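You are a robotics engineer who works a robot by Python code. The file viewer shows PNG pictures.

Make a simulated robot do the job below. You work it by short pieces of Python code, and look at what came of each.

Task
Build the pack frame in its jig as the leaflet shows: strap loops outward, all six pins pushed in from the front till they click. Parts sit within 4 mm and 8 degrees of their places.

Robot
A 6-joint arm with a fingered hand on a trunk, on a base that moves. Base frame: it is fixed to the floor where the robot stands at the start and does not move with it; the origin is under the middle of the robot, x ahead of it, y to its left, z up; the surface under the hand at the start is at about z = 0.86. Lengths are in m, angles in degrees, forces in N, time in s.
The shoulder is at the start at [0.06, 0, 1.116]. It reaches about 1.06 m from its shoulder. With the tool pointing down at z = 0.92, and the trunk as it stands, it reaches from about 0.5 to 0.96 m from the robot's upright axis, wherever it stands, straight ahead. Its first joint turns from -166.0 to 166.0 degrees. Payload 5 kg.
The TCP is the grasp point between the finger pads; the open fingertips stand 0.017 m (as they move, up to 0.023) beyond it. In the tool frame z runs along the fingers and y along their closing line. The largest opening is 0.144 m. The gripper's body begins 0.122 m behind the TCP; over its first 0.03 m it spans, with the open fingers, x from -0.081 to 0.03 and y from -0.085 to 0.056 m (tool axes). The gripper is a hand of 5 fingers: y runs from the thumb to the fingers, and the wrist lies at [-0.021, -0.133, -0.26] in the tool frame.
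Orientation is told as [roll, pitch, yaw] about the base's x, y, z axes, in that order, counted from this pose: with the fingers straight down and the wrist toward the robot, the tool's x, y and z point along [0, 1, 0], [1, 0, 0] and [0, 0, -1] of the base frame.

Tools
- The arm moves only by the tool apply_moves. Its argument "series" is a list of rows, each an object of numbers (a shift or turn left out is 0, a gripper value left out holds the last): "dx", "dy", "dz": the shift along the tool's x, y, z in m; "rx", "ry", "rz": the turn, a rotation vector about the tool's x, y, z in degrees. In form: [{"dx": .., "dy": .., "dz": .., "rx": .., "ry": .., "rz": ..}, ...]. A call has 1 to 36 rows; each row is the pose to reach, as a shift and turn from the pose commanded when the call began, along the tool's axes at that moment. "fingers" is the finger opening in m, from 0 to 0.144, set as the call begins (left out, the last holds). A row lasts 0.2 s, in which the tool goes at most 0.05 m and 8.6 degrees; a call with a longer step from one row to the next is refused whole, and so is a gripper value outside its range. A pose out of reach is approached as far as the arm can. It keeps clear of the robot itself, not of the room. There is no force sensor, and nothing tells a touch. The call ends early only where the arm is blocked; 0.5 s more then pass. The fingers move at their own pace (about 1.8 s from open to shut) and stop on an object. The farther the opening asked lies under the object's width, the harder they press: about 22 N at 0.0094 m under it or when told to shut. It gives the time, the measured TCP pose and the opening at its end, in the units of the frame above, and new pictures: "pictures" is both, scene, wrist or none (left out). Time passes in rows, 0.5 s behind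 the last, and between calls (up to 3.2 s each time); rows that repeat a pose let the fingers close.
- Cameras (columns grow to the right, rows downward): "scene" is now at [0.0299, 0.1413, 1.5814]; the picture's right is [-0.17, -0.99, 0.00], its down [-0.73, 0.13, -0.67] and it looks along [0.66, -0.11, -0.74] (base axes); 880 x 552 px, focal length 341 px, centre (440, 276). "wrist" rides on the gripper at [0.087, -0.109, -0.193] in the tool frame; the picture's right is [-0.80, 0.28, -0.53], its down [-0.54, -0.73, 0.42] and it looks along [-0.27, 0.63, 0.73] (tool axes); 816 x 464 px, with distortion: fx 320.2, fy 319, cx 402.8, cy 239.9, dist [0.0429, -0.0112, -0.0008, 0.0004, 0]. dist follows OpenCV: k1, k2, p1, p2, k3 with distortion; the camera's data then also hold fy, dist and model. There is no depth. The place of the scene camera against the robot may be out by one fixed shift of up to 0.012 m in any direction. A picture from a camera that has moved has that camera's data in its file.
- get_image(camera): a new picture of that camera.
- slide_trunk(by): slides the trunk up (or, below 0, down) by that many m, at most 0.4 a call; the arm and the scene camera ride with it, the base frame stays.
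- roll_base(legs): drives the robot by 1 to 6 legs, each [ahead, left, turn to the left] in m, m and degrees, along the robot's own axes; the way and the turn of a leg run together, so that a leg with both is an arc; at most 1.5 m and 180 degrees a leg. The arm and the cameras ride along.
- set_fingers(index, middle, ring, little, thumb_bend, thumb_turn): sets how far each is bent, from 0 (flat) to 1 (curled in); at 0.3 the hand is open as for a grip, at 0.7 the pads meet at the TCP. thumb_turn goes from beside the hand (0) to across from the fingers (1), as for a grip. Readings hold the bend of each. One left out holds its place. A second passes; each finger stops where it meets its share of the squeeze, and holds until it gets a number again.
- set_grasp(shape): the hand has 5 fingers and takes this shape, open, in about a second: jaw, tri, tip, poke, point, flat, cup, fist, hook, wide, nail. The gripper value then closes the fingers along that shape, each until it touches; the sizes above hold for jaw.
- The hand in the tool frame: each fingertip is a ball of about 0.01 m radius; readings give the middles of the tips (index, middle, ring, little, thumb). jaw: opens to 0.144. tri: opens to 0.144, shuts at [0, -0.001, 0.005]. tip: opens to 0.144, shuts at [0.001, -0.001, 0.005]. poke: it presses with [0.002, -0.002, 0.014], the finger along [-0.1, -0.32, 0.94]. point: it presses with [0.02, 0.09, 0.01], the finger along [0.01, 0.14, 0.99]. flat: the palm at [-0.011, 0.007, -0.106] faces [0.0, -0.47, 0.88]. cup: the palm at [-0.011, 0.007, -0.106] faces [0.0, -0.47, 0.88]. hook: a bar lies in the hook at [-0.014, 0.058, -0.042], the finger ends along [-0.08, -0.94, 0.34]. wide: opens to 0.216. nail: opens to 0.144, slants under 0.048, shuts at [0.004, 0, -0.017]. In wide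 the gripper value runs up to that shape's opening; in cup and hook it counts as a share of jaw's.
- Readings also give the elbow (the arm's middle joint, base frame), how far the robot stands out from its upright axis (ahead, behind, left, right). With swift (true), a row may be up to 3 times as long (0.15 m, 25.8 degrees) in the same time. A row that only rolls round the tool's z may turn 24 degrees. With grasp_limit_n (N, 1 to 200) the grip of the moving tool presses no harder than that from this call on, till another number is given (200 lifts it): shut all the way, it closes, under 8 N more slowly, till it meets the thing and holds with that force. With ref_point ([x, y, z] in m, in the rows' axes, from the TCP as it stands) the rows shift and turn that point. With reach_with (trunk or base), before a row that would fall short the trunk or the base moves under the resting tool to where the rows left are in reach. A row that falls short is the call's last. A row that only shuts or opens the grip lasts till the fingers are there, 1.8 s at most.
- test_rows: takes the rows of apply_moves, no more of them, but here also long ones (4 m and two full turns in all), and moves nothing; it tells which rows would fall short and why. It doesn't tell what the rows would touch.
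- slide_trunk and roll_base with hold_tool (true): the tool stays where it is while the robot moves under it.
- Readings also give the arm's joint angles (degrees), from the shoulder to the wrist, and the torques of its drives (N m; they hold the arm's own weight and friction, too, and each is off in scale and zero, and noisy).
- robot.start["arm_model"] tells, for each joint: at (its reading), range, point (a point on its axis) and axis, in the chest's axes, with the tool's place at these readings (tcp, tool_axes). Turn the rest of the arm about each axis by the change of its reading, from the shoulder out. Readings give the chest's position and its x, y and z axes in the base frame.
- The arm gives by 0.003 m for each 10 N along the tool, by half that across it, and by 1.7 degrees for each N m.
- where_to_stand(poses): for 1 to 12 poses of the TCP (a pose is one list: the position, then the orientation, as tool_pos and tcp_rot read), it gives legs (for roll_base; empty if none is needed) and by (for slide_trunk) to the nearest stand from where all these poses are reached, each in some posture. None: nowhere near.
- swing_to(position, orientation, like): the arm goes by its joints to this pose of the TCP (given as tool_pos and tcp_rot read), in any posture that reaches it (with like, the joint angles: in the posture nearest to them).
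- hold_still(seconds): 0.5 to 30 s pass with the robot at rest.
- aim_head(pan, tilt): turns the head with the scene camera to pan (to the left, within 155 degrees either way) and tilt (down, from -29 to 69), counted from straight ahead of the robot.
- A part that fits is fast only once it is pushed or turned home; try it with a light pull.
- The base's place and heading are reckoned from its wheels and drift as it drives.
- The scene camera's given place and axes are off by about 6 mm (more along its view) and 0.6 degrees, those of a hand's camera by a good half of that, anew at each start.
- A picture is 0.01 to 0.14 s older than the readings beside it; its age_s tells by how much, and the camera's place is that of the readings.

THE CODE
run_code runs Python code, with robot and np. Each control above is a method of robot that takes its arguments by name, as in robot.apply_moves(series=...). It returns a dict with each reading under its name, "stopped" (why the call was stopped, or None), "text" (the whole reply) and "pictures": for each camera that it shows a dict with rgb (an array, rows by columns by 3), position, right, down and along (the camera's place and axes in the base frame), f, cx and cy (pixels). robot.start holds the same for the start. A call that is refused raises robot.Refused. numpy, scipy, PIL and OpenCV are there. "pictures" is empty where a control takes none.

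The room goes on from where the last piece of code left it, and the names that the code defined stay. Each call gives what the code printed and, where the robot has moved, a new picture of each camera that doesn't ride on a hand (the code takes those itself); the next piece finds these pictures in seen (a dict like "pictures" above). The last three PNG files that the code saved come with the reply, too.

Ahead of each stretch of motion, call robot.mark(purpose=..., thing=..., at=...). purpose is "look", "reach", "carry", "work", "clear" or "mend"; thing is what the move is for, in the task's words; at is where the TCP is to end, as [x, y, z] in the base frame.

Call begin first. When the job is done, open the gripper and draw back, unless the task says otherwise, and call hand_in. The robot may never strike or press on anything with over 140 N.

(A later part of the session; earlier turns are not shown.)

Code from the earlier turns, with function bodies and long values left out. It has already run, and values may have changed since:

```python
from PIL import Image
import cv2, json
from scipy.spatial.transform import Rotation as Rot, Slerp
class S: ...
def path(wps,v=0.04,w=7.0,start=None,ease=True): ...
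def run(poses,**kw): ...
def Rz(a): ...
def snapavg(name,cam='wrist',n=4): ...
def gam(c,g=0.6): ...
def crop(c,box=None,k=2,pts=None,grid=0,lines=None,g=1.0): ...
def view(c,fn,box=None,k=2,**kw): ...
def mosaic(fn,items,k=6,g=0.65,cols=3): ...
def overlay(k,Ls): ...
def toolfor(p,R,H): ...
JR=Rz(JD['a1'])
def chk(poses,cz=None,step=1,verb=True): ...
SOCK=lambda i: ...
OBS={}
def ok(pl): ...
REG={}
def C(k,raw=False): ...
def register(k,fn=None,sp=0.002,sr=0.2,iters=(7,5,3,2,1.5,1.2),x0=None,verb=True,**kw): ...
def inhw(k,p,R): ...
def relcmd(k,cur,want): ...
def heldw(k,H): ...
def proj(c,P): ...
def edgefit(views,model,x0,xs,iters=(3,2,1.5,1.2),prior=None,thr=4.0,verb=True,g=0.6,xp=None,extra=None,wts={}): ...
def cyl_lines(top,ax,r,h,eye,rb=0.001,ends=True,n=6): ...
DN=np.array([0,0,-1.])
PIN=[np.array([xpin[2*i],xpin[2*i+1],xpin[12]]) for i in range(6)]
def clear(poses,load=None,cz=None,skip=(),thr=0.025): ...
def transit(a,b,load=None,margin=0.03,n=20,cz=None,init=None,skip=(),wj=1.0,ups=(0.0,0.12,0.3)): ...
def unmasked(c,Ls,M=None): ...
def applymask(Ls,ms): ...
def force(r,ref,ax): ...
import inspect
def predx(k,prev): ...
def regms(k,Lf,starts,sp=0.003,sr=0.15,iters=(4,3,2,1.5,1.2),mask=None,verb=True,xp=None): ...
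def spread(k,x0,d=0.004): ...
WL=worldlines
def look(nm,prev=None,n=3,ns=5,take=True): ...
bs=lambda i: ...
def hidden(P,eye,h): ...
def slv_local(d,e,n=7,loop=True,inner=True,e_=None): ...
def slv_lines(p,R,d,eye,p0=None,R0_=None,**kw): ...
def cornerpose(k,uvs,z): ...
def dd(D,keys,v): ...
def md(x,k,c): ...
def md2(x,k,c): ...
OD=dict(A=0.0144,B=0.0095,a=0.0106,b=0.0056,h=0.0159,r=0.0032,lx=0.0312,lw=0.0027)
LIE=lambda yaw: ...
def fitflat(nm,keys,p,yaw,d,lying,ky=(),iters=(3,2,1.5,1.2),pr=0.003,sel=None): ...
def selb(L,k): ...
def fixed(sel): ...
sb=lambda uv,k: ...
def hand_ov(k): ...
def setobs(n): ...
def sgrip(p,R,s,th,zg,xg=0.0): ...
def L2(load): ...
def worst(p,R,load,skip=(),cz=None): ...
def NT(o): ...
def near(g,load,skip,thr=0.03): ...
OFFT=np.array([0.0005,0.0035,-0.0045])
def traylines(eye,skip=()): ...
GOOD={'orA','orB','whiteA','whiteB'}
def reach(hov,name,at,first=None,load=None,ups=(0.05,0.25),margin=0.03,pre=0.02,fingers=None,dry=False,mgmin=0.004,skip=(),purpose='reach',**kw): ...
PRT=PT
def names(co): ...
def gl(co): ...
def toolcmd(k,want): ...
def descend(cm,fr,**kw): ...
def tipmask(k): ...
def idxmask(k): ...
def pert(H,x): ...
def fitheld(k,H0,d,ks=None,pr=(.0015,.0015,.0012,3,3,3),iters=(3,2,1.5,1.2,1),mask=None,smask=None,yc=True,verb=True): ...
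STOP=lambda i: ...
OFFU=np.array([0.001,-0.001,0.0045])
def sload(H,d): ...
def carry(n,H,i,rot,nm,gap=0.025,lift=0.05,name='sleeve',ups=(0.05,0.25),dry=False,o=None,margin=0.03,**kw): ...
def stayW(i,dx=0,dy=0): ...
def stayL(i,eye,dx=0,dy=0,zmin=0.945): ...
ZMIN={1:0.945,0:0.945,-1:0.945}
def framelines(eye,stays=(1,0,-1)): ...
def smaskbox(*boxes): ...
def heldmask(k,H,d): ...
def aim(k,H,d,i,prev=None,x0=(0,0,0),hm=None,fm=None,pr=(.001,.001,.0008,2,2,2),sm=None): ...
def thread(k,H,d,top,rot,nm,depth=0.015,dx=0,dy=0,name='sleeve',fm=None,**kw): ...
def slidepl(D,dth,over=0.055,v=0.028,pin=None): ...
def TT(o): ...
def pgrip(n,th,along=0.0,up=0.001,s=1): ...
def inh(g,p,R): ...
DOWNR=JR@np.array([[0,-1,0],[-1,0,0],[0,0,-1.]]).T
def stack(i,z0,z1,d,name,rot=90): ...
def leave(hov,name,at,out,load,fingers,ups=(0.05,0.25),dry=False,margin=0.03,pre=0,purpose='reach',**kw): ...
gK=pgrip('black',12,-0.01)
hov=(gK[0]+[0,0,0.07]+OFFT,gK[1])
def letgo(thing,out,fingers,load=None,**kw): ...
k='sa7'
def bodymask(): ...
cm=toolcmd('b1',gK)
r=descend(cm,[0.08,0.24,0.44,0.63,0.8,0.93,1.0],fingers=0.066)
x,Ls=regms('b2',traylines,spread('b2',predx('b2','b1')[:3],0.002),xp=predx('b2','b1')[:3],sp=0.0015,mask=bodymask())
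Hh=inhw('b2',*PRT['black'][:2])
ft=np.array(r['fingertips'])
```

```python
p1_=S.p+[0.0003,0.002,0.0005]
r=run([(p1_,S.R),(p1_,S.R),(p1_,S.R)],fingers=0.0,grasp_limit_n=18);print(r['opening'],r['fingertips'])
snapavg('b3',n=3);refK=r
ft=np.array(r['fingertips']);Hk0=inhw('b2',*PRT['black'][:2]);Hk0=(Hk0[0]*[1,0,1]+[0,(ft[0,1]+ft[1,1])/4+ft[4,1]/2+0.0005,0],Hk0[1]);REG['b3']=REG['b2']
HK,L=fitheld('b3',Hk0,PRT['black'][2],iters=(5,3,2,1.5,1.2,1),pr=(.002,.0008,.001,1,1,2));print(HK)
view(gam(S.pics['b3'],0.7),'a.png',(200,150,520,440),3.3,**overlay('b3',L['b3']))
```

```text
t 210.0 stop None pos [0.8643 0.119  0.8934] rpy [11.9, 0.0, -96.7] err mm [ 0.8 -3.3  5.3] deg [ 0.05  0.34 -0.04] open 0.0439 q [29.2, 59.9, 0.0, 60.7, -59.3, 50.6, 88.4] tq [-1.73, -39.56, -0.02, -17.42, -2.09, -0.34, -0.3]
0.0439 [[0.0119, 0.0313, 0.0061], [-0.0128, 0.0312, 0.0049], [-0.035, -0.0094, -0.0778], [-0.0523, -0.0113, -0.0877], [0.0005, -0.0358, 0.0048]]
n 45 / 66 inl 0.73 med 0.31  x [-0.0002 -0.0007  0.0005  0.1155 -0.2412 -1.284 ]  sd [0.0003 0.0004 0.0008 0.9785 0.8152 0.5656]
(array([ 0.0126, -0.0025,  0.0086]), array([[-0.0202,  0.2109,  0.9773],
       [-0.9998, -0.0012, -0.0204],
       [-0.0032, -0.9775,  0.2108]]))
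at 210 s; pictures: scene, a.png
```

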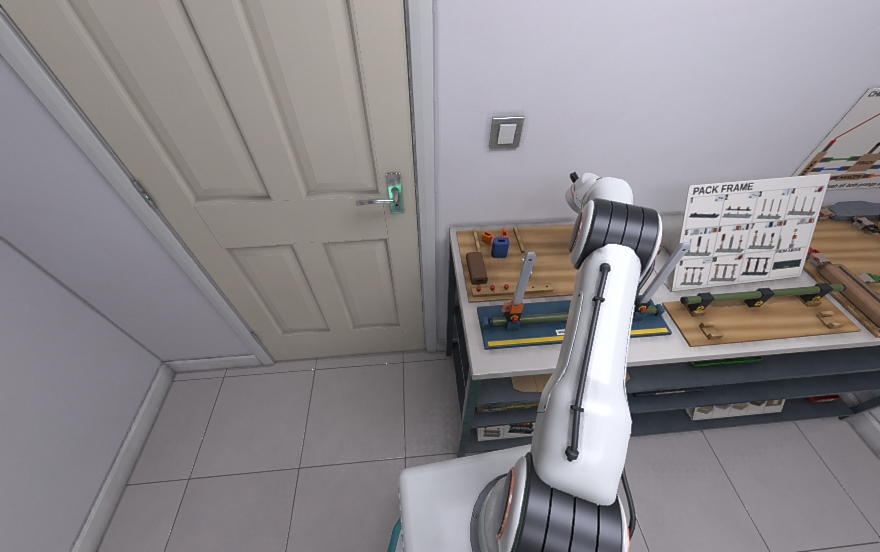

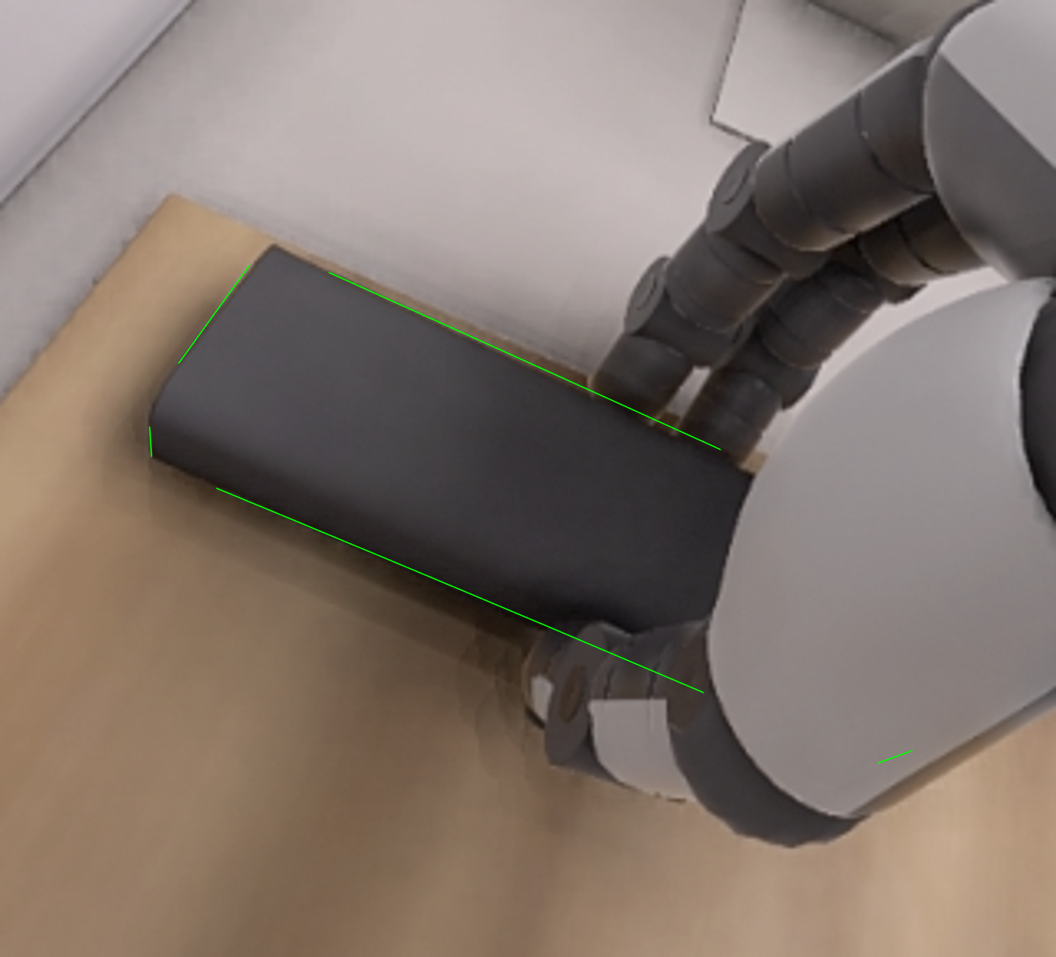

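```python
exec(inspect.getsource(tipmask).replace("(416,317),(416,385)","(435,317),(435,385)"),globals())
TGT=lambda rot:JR@Rz(rot) if np.isscalar(rot) else rot
def carry(n,H,i,rot,gap=0.025,lift=0.05,name='sleeve',ups=(0.05,0.25),tips=None,margin=0.03,dry=False,w=8.4,**kw):
    d=PRT[n][2];OBS.pop(n,None);GOOD.discard(n);S.obsver+=1
    g=toolfor(STOP(i)+[0,0,gap+d['h']],TGT(rot),H);g=(g[0]-OFFU,g[1]);load=sload(H,d)+(tips or NT(2*d['B']))
    a=(S.p+[0,0,lift],S.R);tr=transit(a,(g[0]+[0,0,0.012],g[1]),load=load,margin=margin,ups=ups)
    pl=[(S.p+[0,0,z],S.R) for z in(0.005,0.018)];pl+=path([a]+tr+[g],w=w,start=pl[-1]);chk(pl);mg=clear(pl[2:],load,thr=0.022,skip=('table',))
    if dry: return pl
    assert ok(pl) and mg>0.003
    robot.mark(purpose='carry',thing=name,at=g[0].tolist());r=run(pl,**kw);print(r['fingertips']);return r
HK=Hk0
OFFU=np.array([0.0,-0.001,0.003])
pl=carry('black',HK,0,DOWNR,tips=TT(0.046),dry=True,gap=0.02,w=7.5)
print([round(p[2],3) for p,R in pl])
```

```text
transit cost 0.15 viol 0.2 mm len 0.46 zmax 1.27
n 29 min margin 49 max dq 6 d 0.471..0.712 min q6 51 end [ 68.   7. 116.  38. 115. 114.]
near {'stay0': '4 #45 @1.00', 'orB': '18 #36 @0.00'}
[np.float64(0.893), np.float64(0.906), np.float64(0.926), np.float64(0.949), np.float64(0.964), np.float64(0.979), np.float64(0.994), np.float64(1.009), np.float64(1.024), np.float64(1.039), np.float64(1.055), np.float64(1.071), np.float64(1.088), np.float64(1.104), np.float64(1.121), np.float64(1.138), np.float64(1.155), np.float64(1.172), np.float64(1.188), np.float64(1.203), np.float64(1.217), np.float64(1.231), np.float64(1.242), np.float64(1.252), np.float64(1.259), np.float64(1.265), np.float64(1.267), np.float64(1.267), np.float64(1.255)]
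at 210 s; pictures: none, as the robot has not moved
```

```python
def boxgap(pl,H,d,off=None):
    off=OFFU if off is None else off
    P=np.vstack([STOP(i)+JR@[a*0.005,b*0.01,-z] for i in(1,0,-1) for a in(1,-1) for b in(1,-1) for z in np.arange(0,0.2,0.01)]);o=[]
    for p,R in path(pl,v=0.008,w=2,ease=False):
        q=np.abs((P-(p+off+R@H[0]))@(R@H[1]))-[d['A'],d['B'],d['h']];o.append(np.linalg.norm(np.maximum(q,0),axis=1).min())
    return np.round(np.array(o)*1e3)
print(boxgap(pl,HK,PRT['black'][2])[-40:])
r=carry('black',HK,0,DOWNR,tips=TT(0.046),gap=0.02,w=7.5,name='black pad') if boxgap(pl,HK,PRT['black'][2]).min()>=18 else None
if r:
    snapavg('b4',n=3);snapavg('sb4','scene',n=4)
    view(gam(S.pics['b4'],0.7),'a.png',None,2,**overlay('b4',framelines(C('b4')['position'])+slv_lines(*heldw('b4',HK),PRT['black'][2],C('b4')['position'])))
```

```text
[85. 81. 77. 74. 71. 68. 66. 65. 64. 63. 63. 64. 64. 64. 65. 66. 66. 67. 66. 62. 59. 55. 51. 46. 42. 39. 36. 33. 31. 29. 29. 29. 30. 31. 31. 31. 31. 32. 28.
 20.]
transit cost 0.15 viol 0.2 mm len 0.46 zmax 1.27
n 29 min margin 49 max dq 6 d 0.471..0.712 min q6 51 end [ 68.   7. 116.  38. 115. 114.]
near {'stay0': '4 #45 @1.00', 'orB': '18 #36 @0.00'}
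t 216.9 stop None pos [0.6171 0.2981 1.2577] rpy [-77.9, 0.0, 85.2] err mm [-0.4 -2.4  3.1] deg [ 0.12  0.16 -0.33] open 0.0421 q [68.3, 6.4, 0.0, 116.4, 37.9, 114.9, 115.1] tq [-1.5, -19.6, 0.07, -14.38, 2.69, 3.88, 0.0]
[[0.0136, 0.0302, 0.006], [-0.0133, 0.0294, 0.0047], [-0.0363, -0.0061, -0.0932], [-0.0523, -0.0075, -0.0993], [0.0007, -0.033, 0.0045]]
at 217 s; pictures: scene, a.png
```

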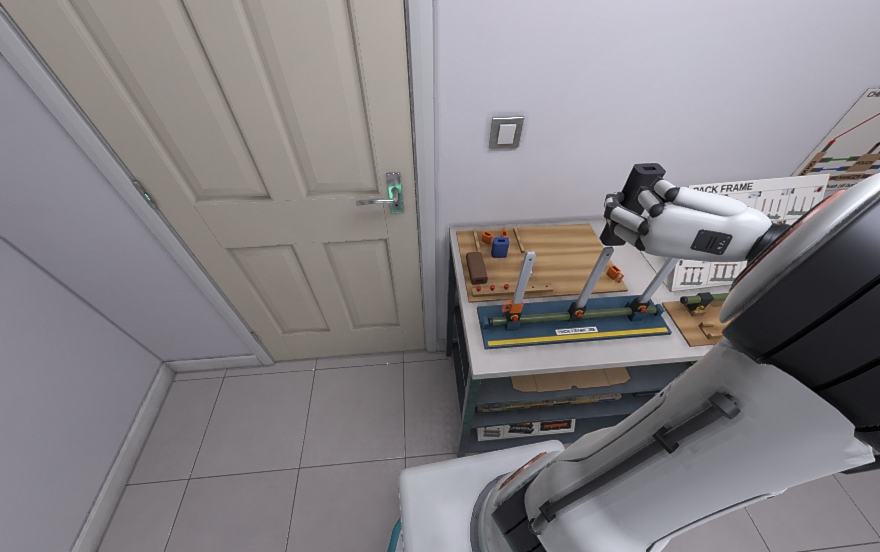

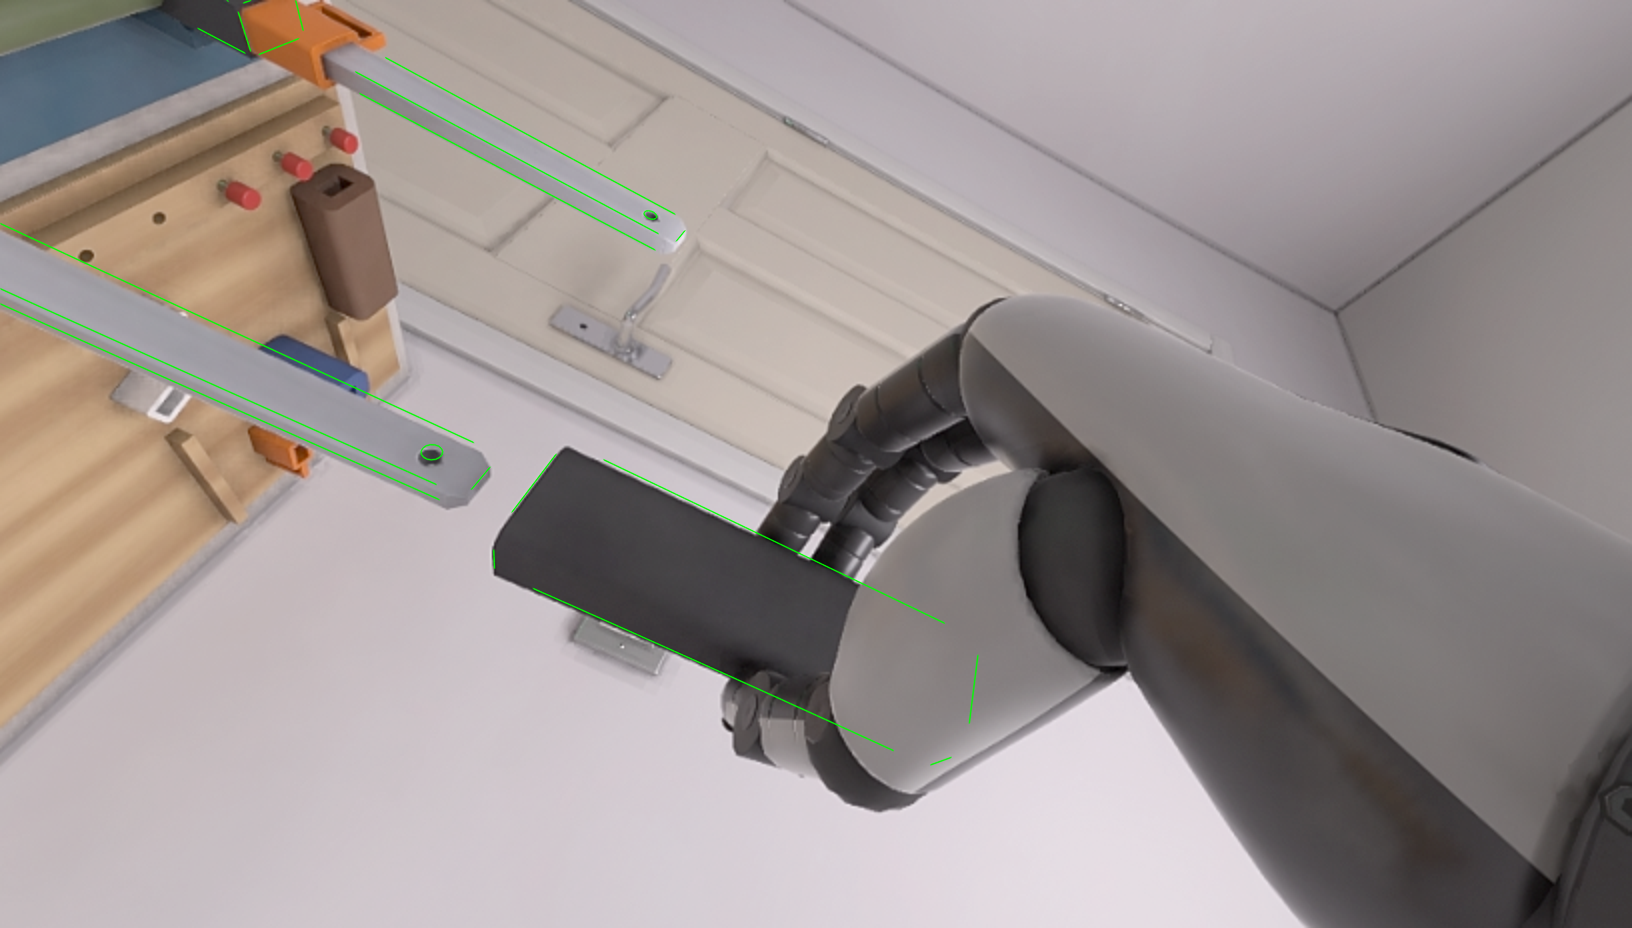

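```python
_slv_local0=slv_local
def slv_local(d,e,n=7,loop=True,inner=True,e_=None):
    Ls=_slv_local0(d,e,n,loop,inner,e_);d0=d.get('d0',d)
    if d0['r']>0.005:
        for sz in(1,-1):
            for sx in(1,-1):
                for sy in(1,-1):
                    t=np.radians(np.linspace(5,85,6));N=np.c_[sx*np.cos(t),sy*np.sin(t),0*t];P=lambda d:np.array([sx*(d['A']-d['r']),sy*(d['B']-d['r']),sz*d['h']])+d['r']*N
                    v=((e-P(d0))*N).sum(1)>0.25*np.linalg.norm(e[:2]) if not sz*e[2]>d0['h'] else np.ones(6,bool)
                    if v.sum()>=2: Ls.append(P(d)[v])
    return Ls
def polymask(*polys):
    def f(uv): return np.array([all(cv2.pointPolygonTest(np.array(P,np.float32),(float(u),float(v)),False)<0 for P in polys) for u,v in uv])
    return f
def aim(k,H,d,i,prev=None,x0=(0,0,0),hm=None,fm=None,pr=(.001,.001,.0008,2,2,2),sm=None,sw=25,its=(3,2,1.5,1.2,1)):
    ks='s'+k;register(ks,fn=WL,sp=0.002,sr=0.1,iters=(3,2,1.5,1.2,1),verb=False);REG.pop(k,None)
    M=(hm or heldmask)(k,H,d);x0=predx(k,prev)[:3] if prev else np.array(x0,float)
    regms(k,lambda e:framelines(e)+sum([cyl_lines(PIN[j],DN,0.0063,0.0103,e) for j in range(3) if 'pin%d'%j in OBS],[]),spread(k,x0),sp=0.0015 if prev else 0.003,xp=x0,mask=M,iters=(4,3,2,1.5,1.2))
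    H,L=fitheld(k,H,d,pr=pr,mask=fm,ks=ks if sm else None,smask=sm,iters=its)
    eyes={kk:C(kk)['position'] for kk in(k,ks)};zm=max(ZMIN[i],1.04);mw=unmasked(C(k),stayL(i,eyes[k],zmin=zm),M)
    md=lambda x,kk,c:applymask(stayL(i,eyes[kk],*x,zmin=zm),mw) if kk==k else stayL(i,eyes[kk],*x,zmin=zm)
    xs=edgefit([k,ks],md,[0,0],[.001,.001],iters=(2,1.5,1.2,1),prior=[.002,.002],g=0.9,thr=3)
    top=STOP(i)+JR@[xs[0],xs[1],0];p,R=heldw(k,H);up=R[:,2]*np.sign(R[2,2]);bot=p-up*d['h']
    print('bottom vs tip (back,left,up) mm',np.round(JR.T@(bot-top)*1e3,1),'axis',np.round(JR.T@up,3),'yaw',round(np.degrees(np.arctan2(*(JR.T@R[:,0])[1::-1])),1))
    u,v=proj(C(k),(p+top)/2)[0];w=max(45,int(d['h']*1500));a=crop(gam(S.pics[k],0.7),(int(u)-w,int(v)-w,int(u)+w,int(v)+w),900/2/w,**overlay(k,L[k]+md(xs,k,0)))
    u,v=proj(C(ks),(p+up*d['h']+top)/2)[0];w=sw;b=crop(gam(S.pics[ks],0.7),(int(u)-w,int(v)-w,int(u)+w,int(v)+w),450/w,**overlay(ks,(L[ks] if sm else slv_lines(p,R,d,eyes[ks]))+md(xs,ks,0)))
    Image.fromarray(np.hstack([np.array(a)[:896],np.array(b)[:896]])).save('a.png');return H,top
DK=PRT['black'][2]
HK2,top=aim('b4',HK,DK,0,pr=(.002,.001,.001,1.5,1.5,2),sw=60)
```

```text
b4 scores [19.7 19.6 19.6 19.5 19.2] x [ 1.25  2.37 -1.14 -0.03  0.03 -0.  ]
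n 74 / 76 inl 0.92 med 0.07  x [-0.0002 -0.0006  0.0005 -0.1126 -0.5588 -0.1429]  sd [0.0002 0.0003 0.0005 1.3283 0.6768 0.3965]
n 152 / 162 inl 0.93 med 0.23  x [-0.0007 -0.0004]  sd [0.0003 0.0002]
bottom vs tip (back,left,up) mm [ 1.4  1.1 18.5] axis [-0.005  0.001  1.   ] yaw -90.2
at 217 s; pictures: a.png
```

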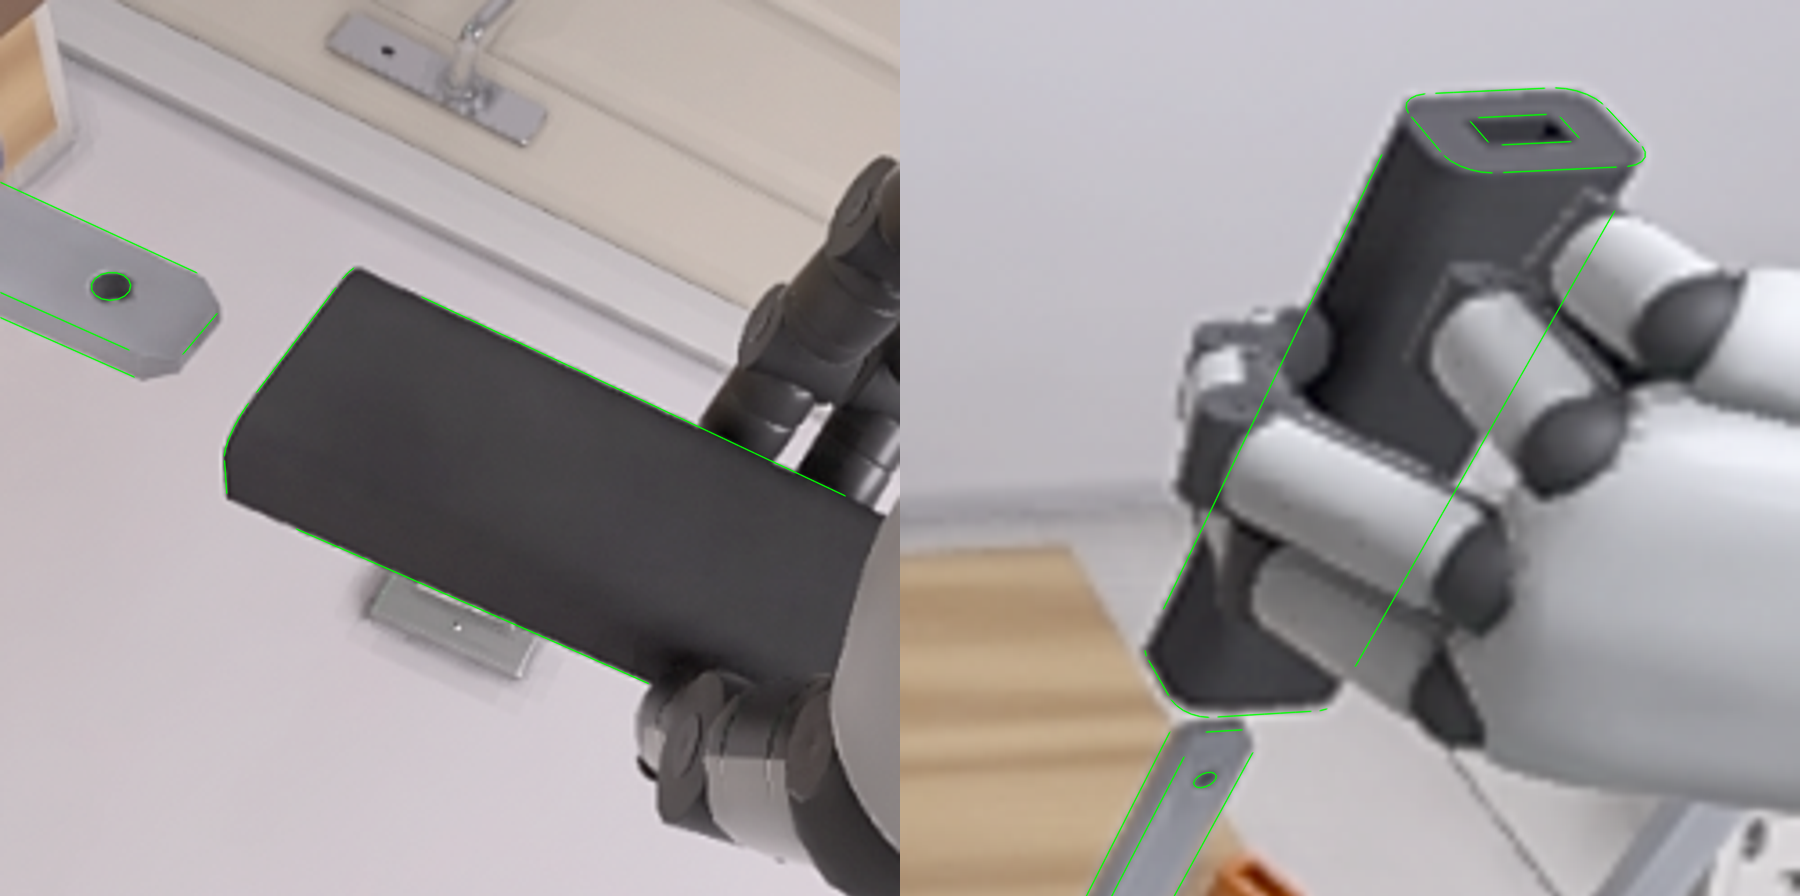

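```python
o_=np.array([566,150.]);hp=np.array([(265,320),(420,290),(520,260),(690,180),(900,250),(900,830),(560,760),(445,680),(345,600),(265,520)])/7.5+o_
HK2,top=aim('b4',HK2,DK,0,pr=(.002,.0015,.0015,1.5,1.5,2),sw=60,sm=polymask(hp))
```

```text
b4 scores [19.7 19.6 19.6 19.5 19.2] x [ 1.25  2.37 -1.14 -0.03  0.03 -0.  ]
n 182 / 186 inl 0.87 med 0.22  x [ 0.0001  0.0002  0.     -0.0243 -0.2359 -0.1597]  sd [0.0001 0.0002 0.0004 1.2024 0.2795 0.3365]
n 152 / 162 inl 0.93 med 0.23  x [-0.0007 -0.0004]  sd [0.0003 0.0002]
bottom vs tip (back,left,up) mm [ 1.8  1.1 18.4] axis [-0.009  0.004  1.   ] yaw -90.2
at 217 s; pictures: a.png
```

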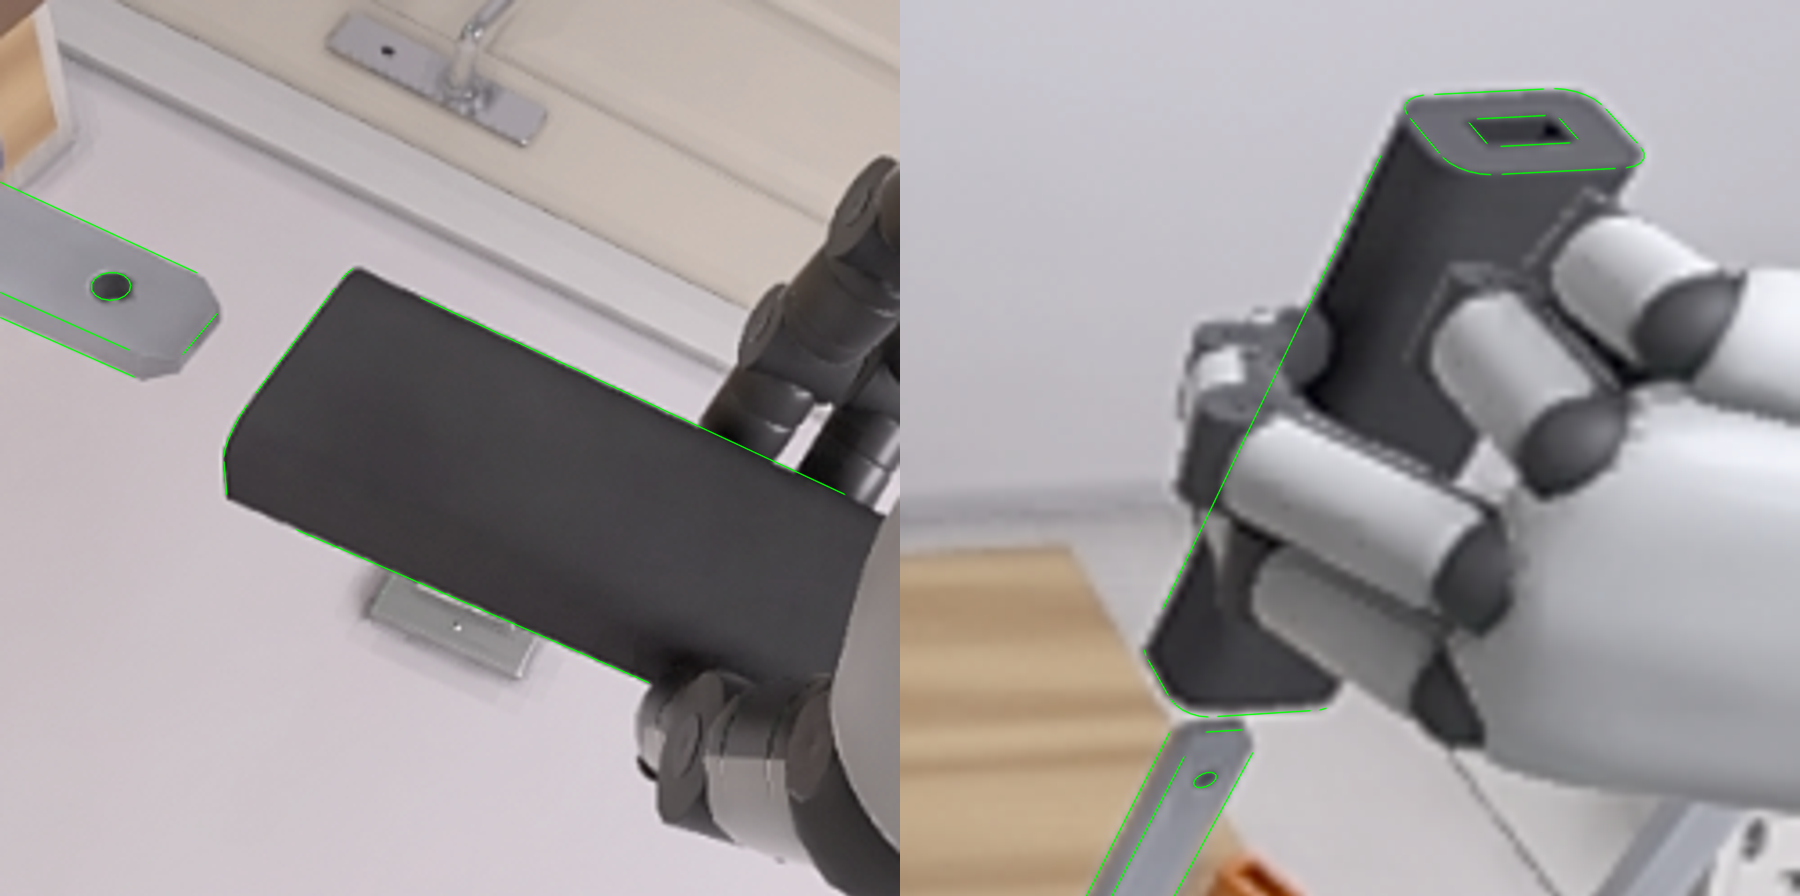

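```python
def thread(k,H,d,top,rot,nm,depth=0.015,dx=0,dy=0,name='sleeve',fm=None,**kw):
    p,R=heldw(k,H);gap=p[2]-d['h']-top[2];want=(top+JR@[dx,dy,0]+[0,0,gap+d['h']],TGT(rot));cm=relcmd(k,(p,R),want);ref=S.last
    robot.mark(purpose='carry',thing=name,at=(cm[0]-[0,0,gap+depth]).tolist())
    zs=[gap*0.3,gap*0.65,gap-0.002,gap+0.003,gap+0.003+(depth-0.003)*0.5,gap+depth];p0,R0c=S.p.copy(),S.R.copy();rv=Rot.from_matrix(R0c.T@cm[1]).as_rotvec()
    r=run([(p0+(cm[0]-p0)*f-[0,0,z],R0c@Rot.from_rotvec(rv*f).as_matrix()) for z,f in zip(zs,(0.7,1,1,1,1,1))],**kw)
    snapavg(nm,n=2);snapavg('s'+nm,'scene',n=3);H2_,_=fitheld(nm,H,d,mask=fm(nm) if fm else None);print('slip mm',np.round((H2_[0]-H[0])*1e3,1),'deg',np.round(Rot.from_matrix(H2_[1]@H[1].T).as_rotvec(degrees=True),1),r['fingertips'][::4],'Fz',force(r,ref,np.array([0,0,1.]))[0].round(1))
    u,v=proj(C('s'+k),top)[0];w=25;b=crop(gam(S.pics['s'+nm],0.8),(int(u)-w,int(v)-w,int(u)+w,int(v)+w),18)
    u,v=proj(C(k),p-[0,0,d['h']])[0];w=60;a=crop(gam(S.pics[nm],0.7),(int(u)-w,int(v)-w,int(u)+w,int(v)+w),7.5)
    Image.fromarray(np.hstack([np.array(a)[:896],np.array(b)[:896]])).save('a.png');return H2_
HK3=thread('b4',HK2,DK,top,DOWNR,'b5',depth=0.012,name='black pad')
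```

```text
t 218.4 stop None pos [0.6162 0.2967 1.2288] rpy [-77.5, 0.0, 85.6] err mm [-0.4 -2.4  4.5] deg [-0.12  0.03 -0.11] open 0.0421 q [68.5, 9.2, 0.0, 117.2, 37.5, 114.1, 112.1] tq [-1.73, -21.3, -0.27, -13.99, 2.47, 3.83, 0.03]
n 71 / 76 inl 0.9 med 0.1  x [ 0.     -0.0003 -0.0002  0.0444 -0.1662  0.4234]  sd [0.0002 0.0003 0.0006 2.0315 0.8082 0.5946]
slip mm [ 0.  -0.3 -0.2] deg [ 0.  -0.2  0.4] [[0.0136, 0.0302, 0.006], [0.0007, -0.033, 0.0045]] Fz -0.1
at 218 s; pictures: scene, a.png
```

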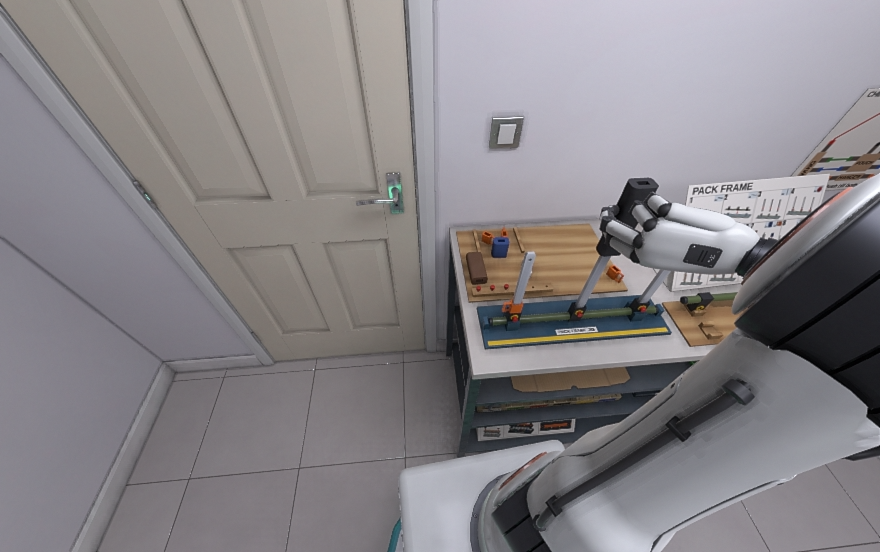

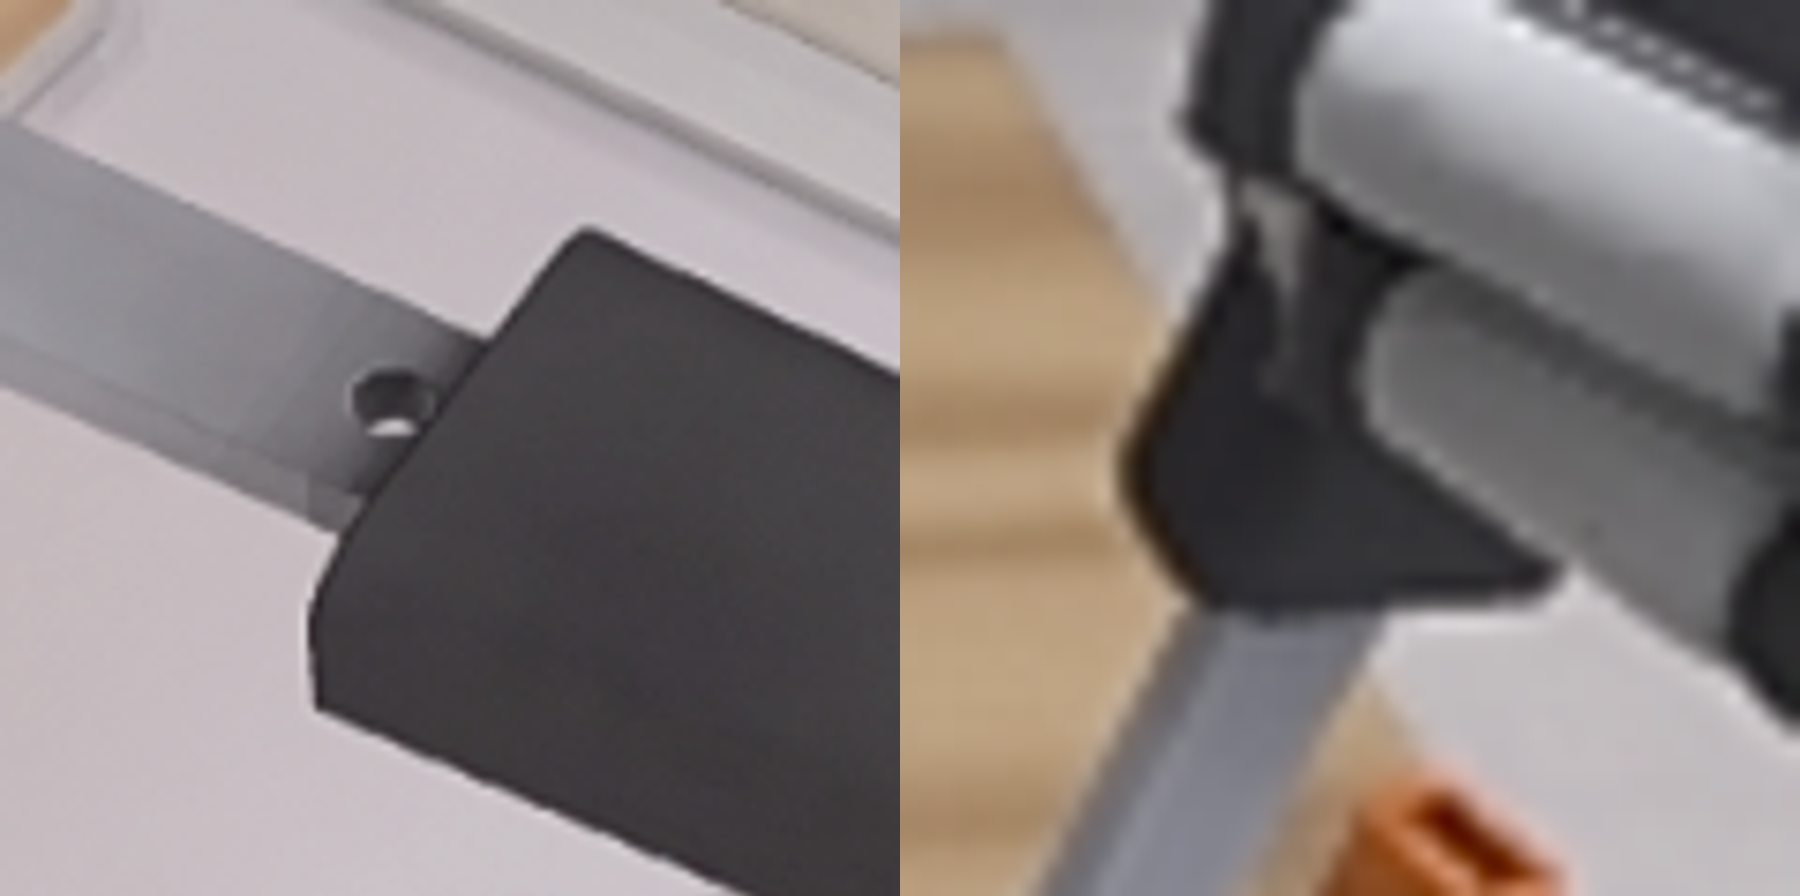

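```python
pl=slidepl(0.192,0);chk(pl);clear(pl,None,thr=0.025);assert ok(pl);ref=S.last
robot.mark(purpose='carry',thing='black pad',at=pl[-1][0].tolist())
r=run(pl,fingers=0.0,grasp_limit_n=10);print(r['fingertips'][::4])
look('b6',n=2,ns=3);H_,L=fitheld('b6',HK3,DK);p,R=heldw('b6',H_);print('bottom over socket',np.round(JR.T@(p+R[:,2]*DK['h']-SOCK(0))*1e3,1))
view(gam(S.pics['b6'],0.6),'a.png',(150,130,450,400),3.3,**overlay('b6',L['b6']))
```

```text
n 11 min margin 51 max dq 4 d 0.448..0.463 min q6 104 end [ 68.  32. 120.  43. 104.  92.]
near {}
t 221.0 stop None pos [0.6146 0.2978 1.0362] rpy [-77.5, 0.0, 85.6] err mm [-2.  -1.3  3.9] deg [-0.12  0.03 -0.11] open 0.0426 q [68.5, 31.7, 0.0, 120.1, 42.2, 104.8, 92.3] tq [-0.97, -25.53, -0.56, -9.39, 1.36, 3.77, 0.07]
[[0.0136, 0.0302, 0.006], [-0.0003, -0.0337, 0.0043]]
b6 scores [20.6 20.5 19.2 12.6 12.3] x [ 1.45  3.    1.94 -0.04 -0.02  0.02]
n 71 / 77 inl 0.89 med 0.09  x [-0.     -0.0008 -0.0002 -1.1264  0.0958 -0.4676]  sd [0.0002 0.0003 0.0005 1.9749 0.858  0.5843]
bottom over socket [-1.4 -2.2  3.5]
at 221 s; pictures: scene, a.png
```

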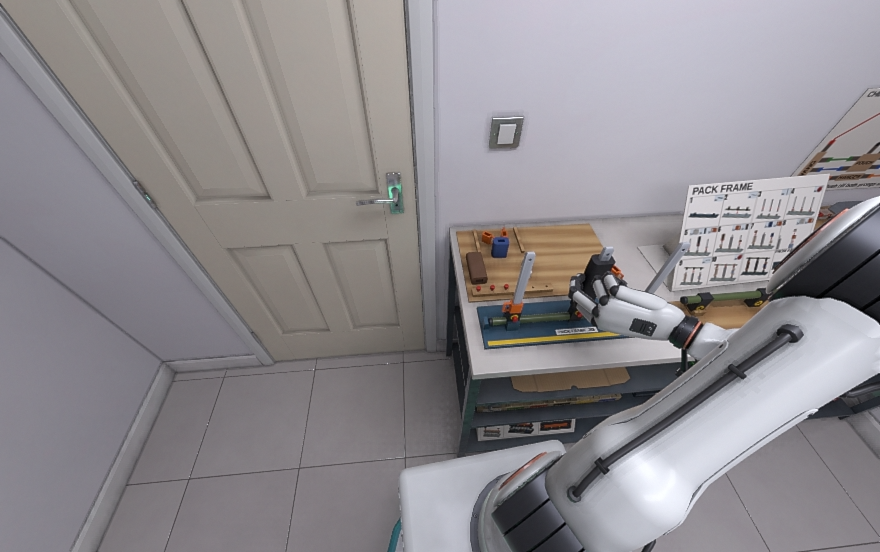

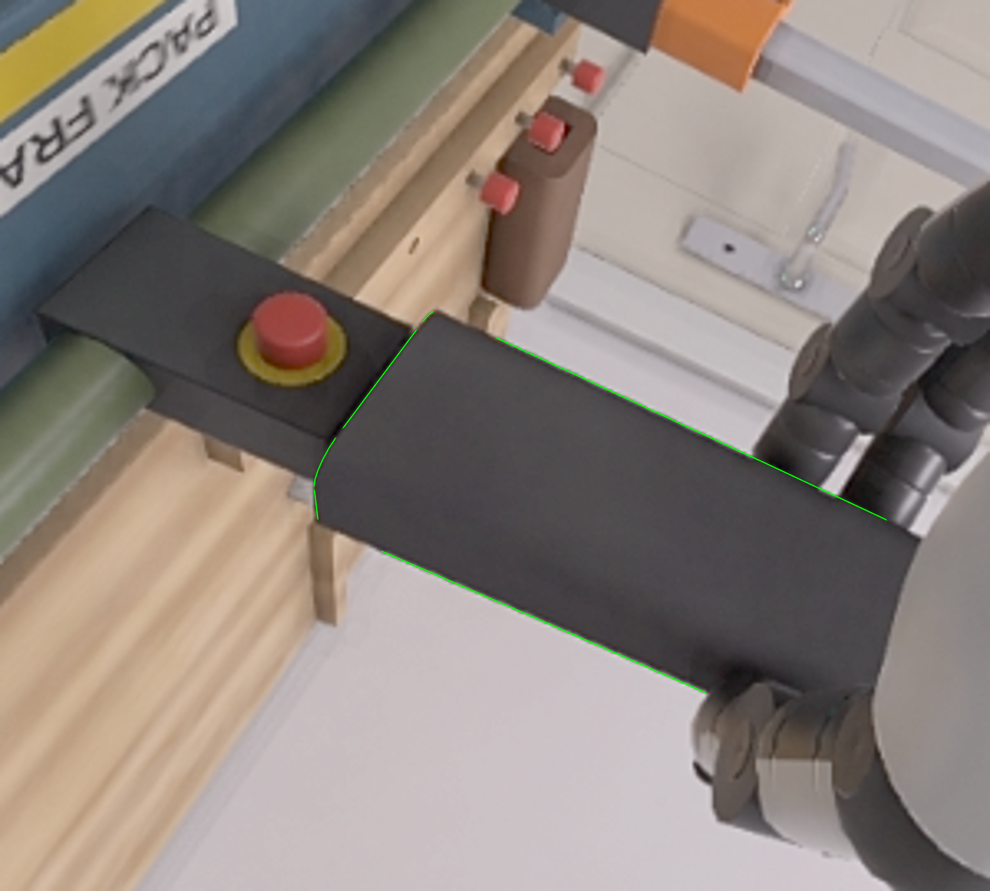

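```python
stack(0,0.9346,0.9346+2*DK['h'],DK,'M1');PRT.pop('black')
for n,s,o,rot in(('whiteB',1,0.032,0),('whiteB',-1,0.032,0),('whiteA',1,0.032,0),('whiteB',-1,0.042,90),('whiteA',-1,0.042,90)):
    p,R,d=PRT[n]
    for th in(0,10,20,25):
        g=sgrip(p,R@Rz(rot),s,th,0.004);print(n,s,rot,th,near(g,NT(o),(n,'table'),0.025))
for i,rot,s in((-1,90,1),(-1,0,1)):
    for th in(20,24,27):
        print(i,rot,s,th,' | '.join(near(sgrip(np.r_[SOCK(i)[:2],z],JR@Rz(rot),s,th,0.004),NT(0.019 if rot else 0.029),(),0.025) for z in(1.165,1.06,0.947)))
```

```text
whiteB 1 0 0 m61 q(43,40,-101) blue:11#14 stay0:15#34 whiteA:4#41
whiteB 1 0 10 m66 q(36,54,-97) blue:20#14 stay0:13#33 whiteA:4#37
whiteB 1 0 20 m59 q(30,68,-94) stay0:7#32 whiteA:4#37
whiteB 1 0 25 m55 q(28,75,-93) stay0:-2#32 whiteA:4#37
whiteB -1 0 0 m-25 q(-82,149,82) blue:21#6 stay1:-33#29 whiteA:6#36
whiteB -1 0 10 m-2 q(-73,131,105) blue:15#6 stay1:3#29 whiteA:5#40
whiteB -1 0 20 m18 q(-70,116,125) blue:9#6 whiteA:3#40
whiteB -1 0 25 m27 q(-71,113,133) blue:6#6 whiteA:2#40
whiteA 1 0 0 m15 q(70,10,-86) stay0:24#35 whiteB:-6#36 holder:6#37 M1:25#35
whiteA 1 0 10 m34 q(68,22,-89) stay0:-20#35 whiteB:-6#36 holder:6#37 M1:-9#35
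whiteA 1 0 20 m53 q(66,35,-90) stay0:-36#35 whiteB:-6#36 holder:6#37 M1:-27#35
whiteA 1 0 25 m62 q(64,41,-90) stay0:-38#34 whiteB:-6#36 holder:6#37 M1:-36#35
whiteB -1 90 0 m67 q(-66,44,88) whiteA:10#37
whiteB -1 90 10 m47 q(-74,31,108) stay1:11#34 whiteA:8#41
whiteB -1 90 20 m30 q(-99,21,141) stay1:-24#34 whiteA:5#41
whiteB -1 90 25 m6 q(-120,19,166) stay1:-33#34 whiteA:4#41
whiteA -1 90 0 m72 q(-63,69,100) 
whiteA -1 90 10 m53 q(-68,57,119) 
whiteA -1 90 20 m31 q(-80,48,141) stay1:14#34
whiteA -1 90 25 m18 q(-88,46,154) stay1:7#34
-1 90 1 20 m71 q(14,92,-89) stay-1:22#39 | m78 q(21,81,-93) stay-1:4#37 | m72 q(29,71,-99) stay-1:1#2 sock-1:9#37
-1 90 1 24 m66 q(14,97,-89) stay-1:23#36 | m78 q(20,86,-93) stay-1:4#37 | m70 q(27,76,-99) stay-1:4#37 sock-1:9#37
-1 90 1 27 m63 q(13,101,-89) stay-1:23#36 | m74 q(20,89,-93) stay-1:4#36 | m68 q(26,80,-98) stay-1:4#36 sock-1:9#36
-1 0 1 20 m58 q(-39,38,65) stay-1:22#38 | m38 q(-53,25,88) stay-1:4#36 | m27 q(-94,18,135) stay-1:4#36 sock-1:9#36
-1 0 1 24 m49 q(-36,32,67) stay-1:23#37 | m29 q(-55,19,95) stay-1:4#37 | m15 q(-113,15,157) stay-1:4#37 sock-1:9#36
-1 0 1 27 m42 q(-33,28,68) stay-1:23#36 | m22 q(-59,14,102) stay-1:4#36 | m-4 q(-131,15,175) stay-1:4#36 sock-1:9#36
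at 221 s; pictures: none, as the robot has not moved
```

```python
letgo('black pad',[[-0.02,0,0.006],[-0.055,0,0.03]],0.075,TT(0.075),grasp_limit_n=200)
snapavg('sb7','scene',n=3)
p,R,d=PRT['whiteA'];gW=sgrip(p,R@Rz(90),-1,17,0.004);hov=(gW[0]+[0,0,0.07]+OFFT,gW[1]);print(near(hov,NT(0.144),('table',),0.05))
reach(hov,'white spacer',gW[0],load=TT(0.1),pre=0,fingers=0.1)
r=robot.set_grasp(shape='tip');S.last=r
snapavg('c1',n=3)
x,Ls=regms('c1',traylines,spread('c1',[-0.002,0.001,-0.001],0.003),mask=bodymask(),iters=(5,3,2,1.5,1.2))
view(gam(S.pics['c1'],0.7),'a.png',None,2,**overlay('c1',Ls+sum([slv_lines(*PRT[n],C('c1')['position']) for n in('orC','orD','blue')],[])))
k='sb7';register(k,fn=WL,sp=0.002,sr=0.1,iters=(3,2,1.5,1.2,1),verb=False)
mosaic('b.png',[(S.pics[k],(550,235,640,325)),(S.pics[k],(550,235,640,325),overlay(k,slv_lines(*PRT['M1'],C(k)['position'])))],k=9,g=0.7)
```

```text
n 3 min margin 54 max dq 4 d 0.432..0.453 min q6 104 end [ 75.  26. 124.  34. 110.  91.]
near {'M1': '14 #40 @0.20'}
t 223.1 stop None pos [0.5589 0.2994 1.0657] rpy [-77.3, -0.1, 85.6] err mm [-2.7  0.3  3.4] deg [-0.    0.22 -0.11] open 0.0747 q [75.4, 25.4, 0.0, 124.4, 33.7, 109.8, 90.7] tq [-1.54, -21.46, -0.25, -9.14, 1.21, 3.84, 0.11]
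m47 q(-71,55,125) stay1:41#4 brown:49#39
transit cost 0.15 viol 0.3 mm len 0.43 zmax 1.16
n 24 min margin 31 max dq 8 d 0.451..0.675 min q6 55 end [  8.  32. 103. -71.  55. 125.]
near {}
t 228.4 stop None pos [0.7923 0.3716 0.957 ] rpy [16.9, 0.0, -101.8] err mm [ 0.5 -1.2  3.5] deg [ 0.02  0.1  -0.31] open 0.0998 q [8.6, 31.2, 0.0, 102.8, -71.1, 55.8, 124.5] tq [-1.09, -28.74, -0.21, -14.6, -2.25, 0.88, -0.23]
c1 scores [23.8 23.4 23.4 23.4 22.7] x [-2.39  1.32 -0.03 -0.08 -0.   -0.02]
at 230 s; pictures: scene, a.png, b.png
```

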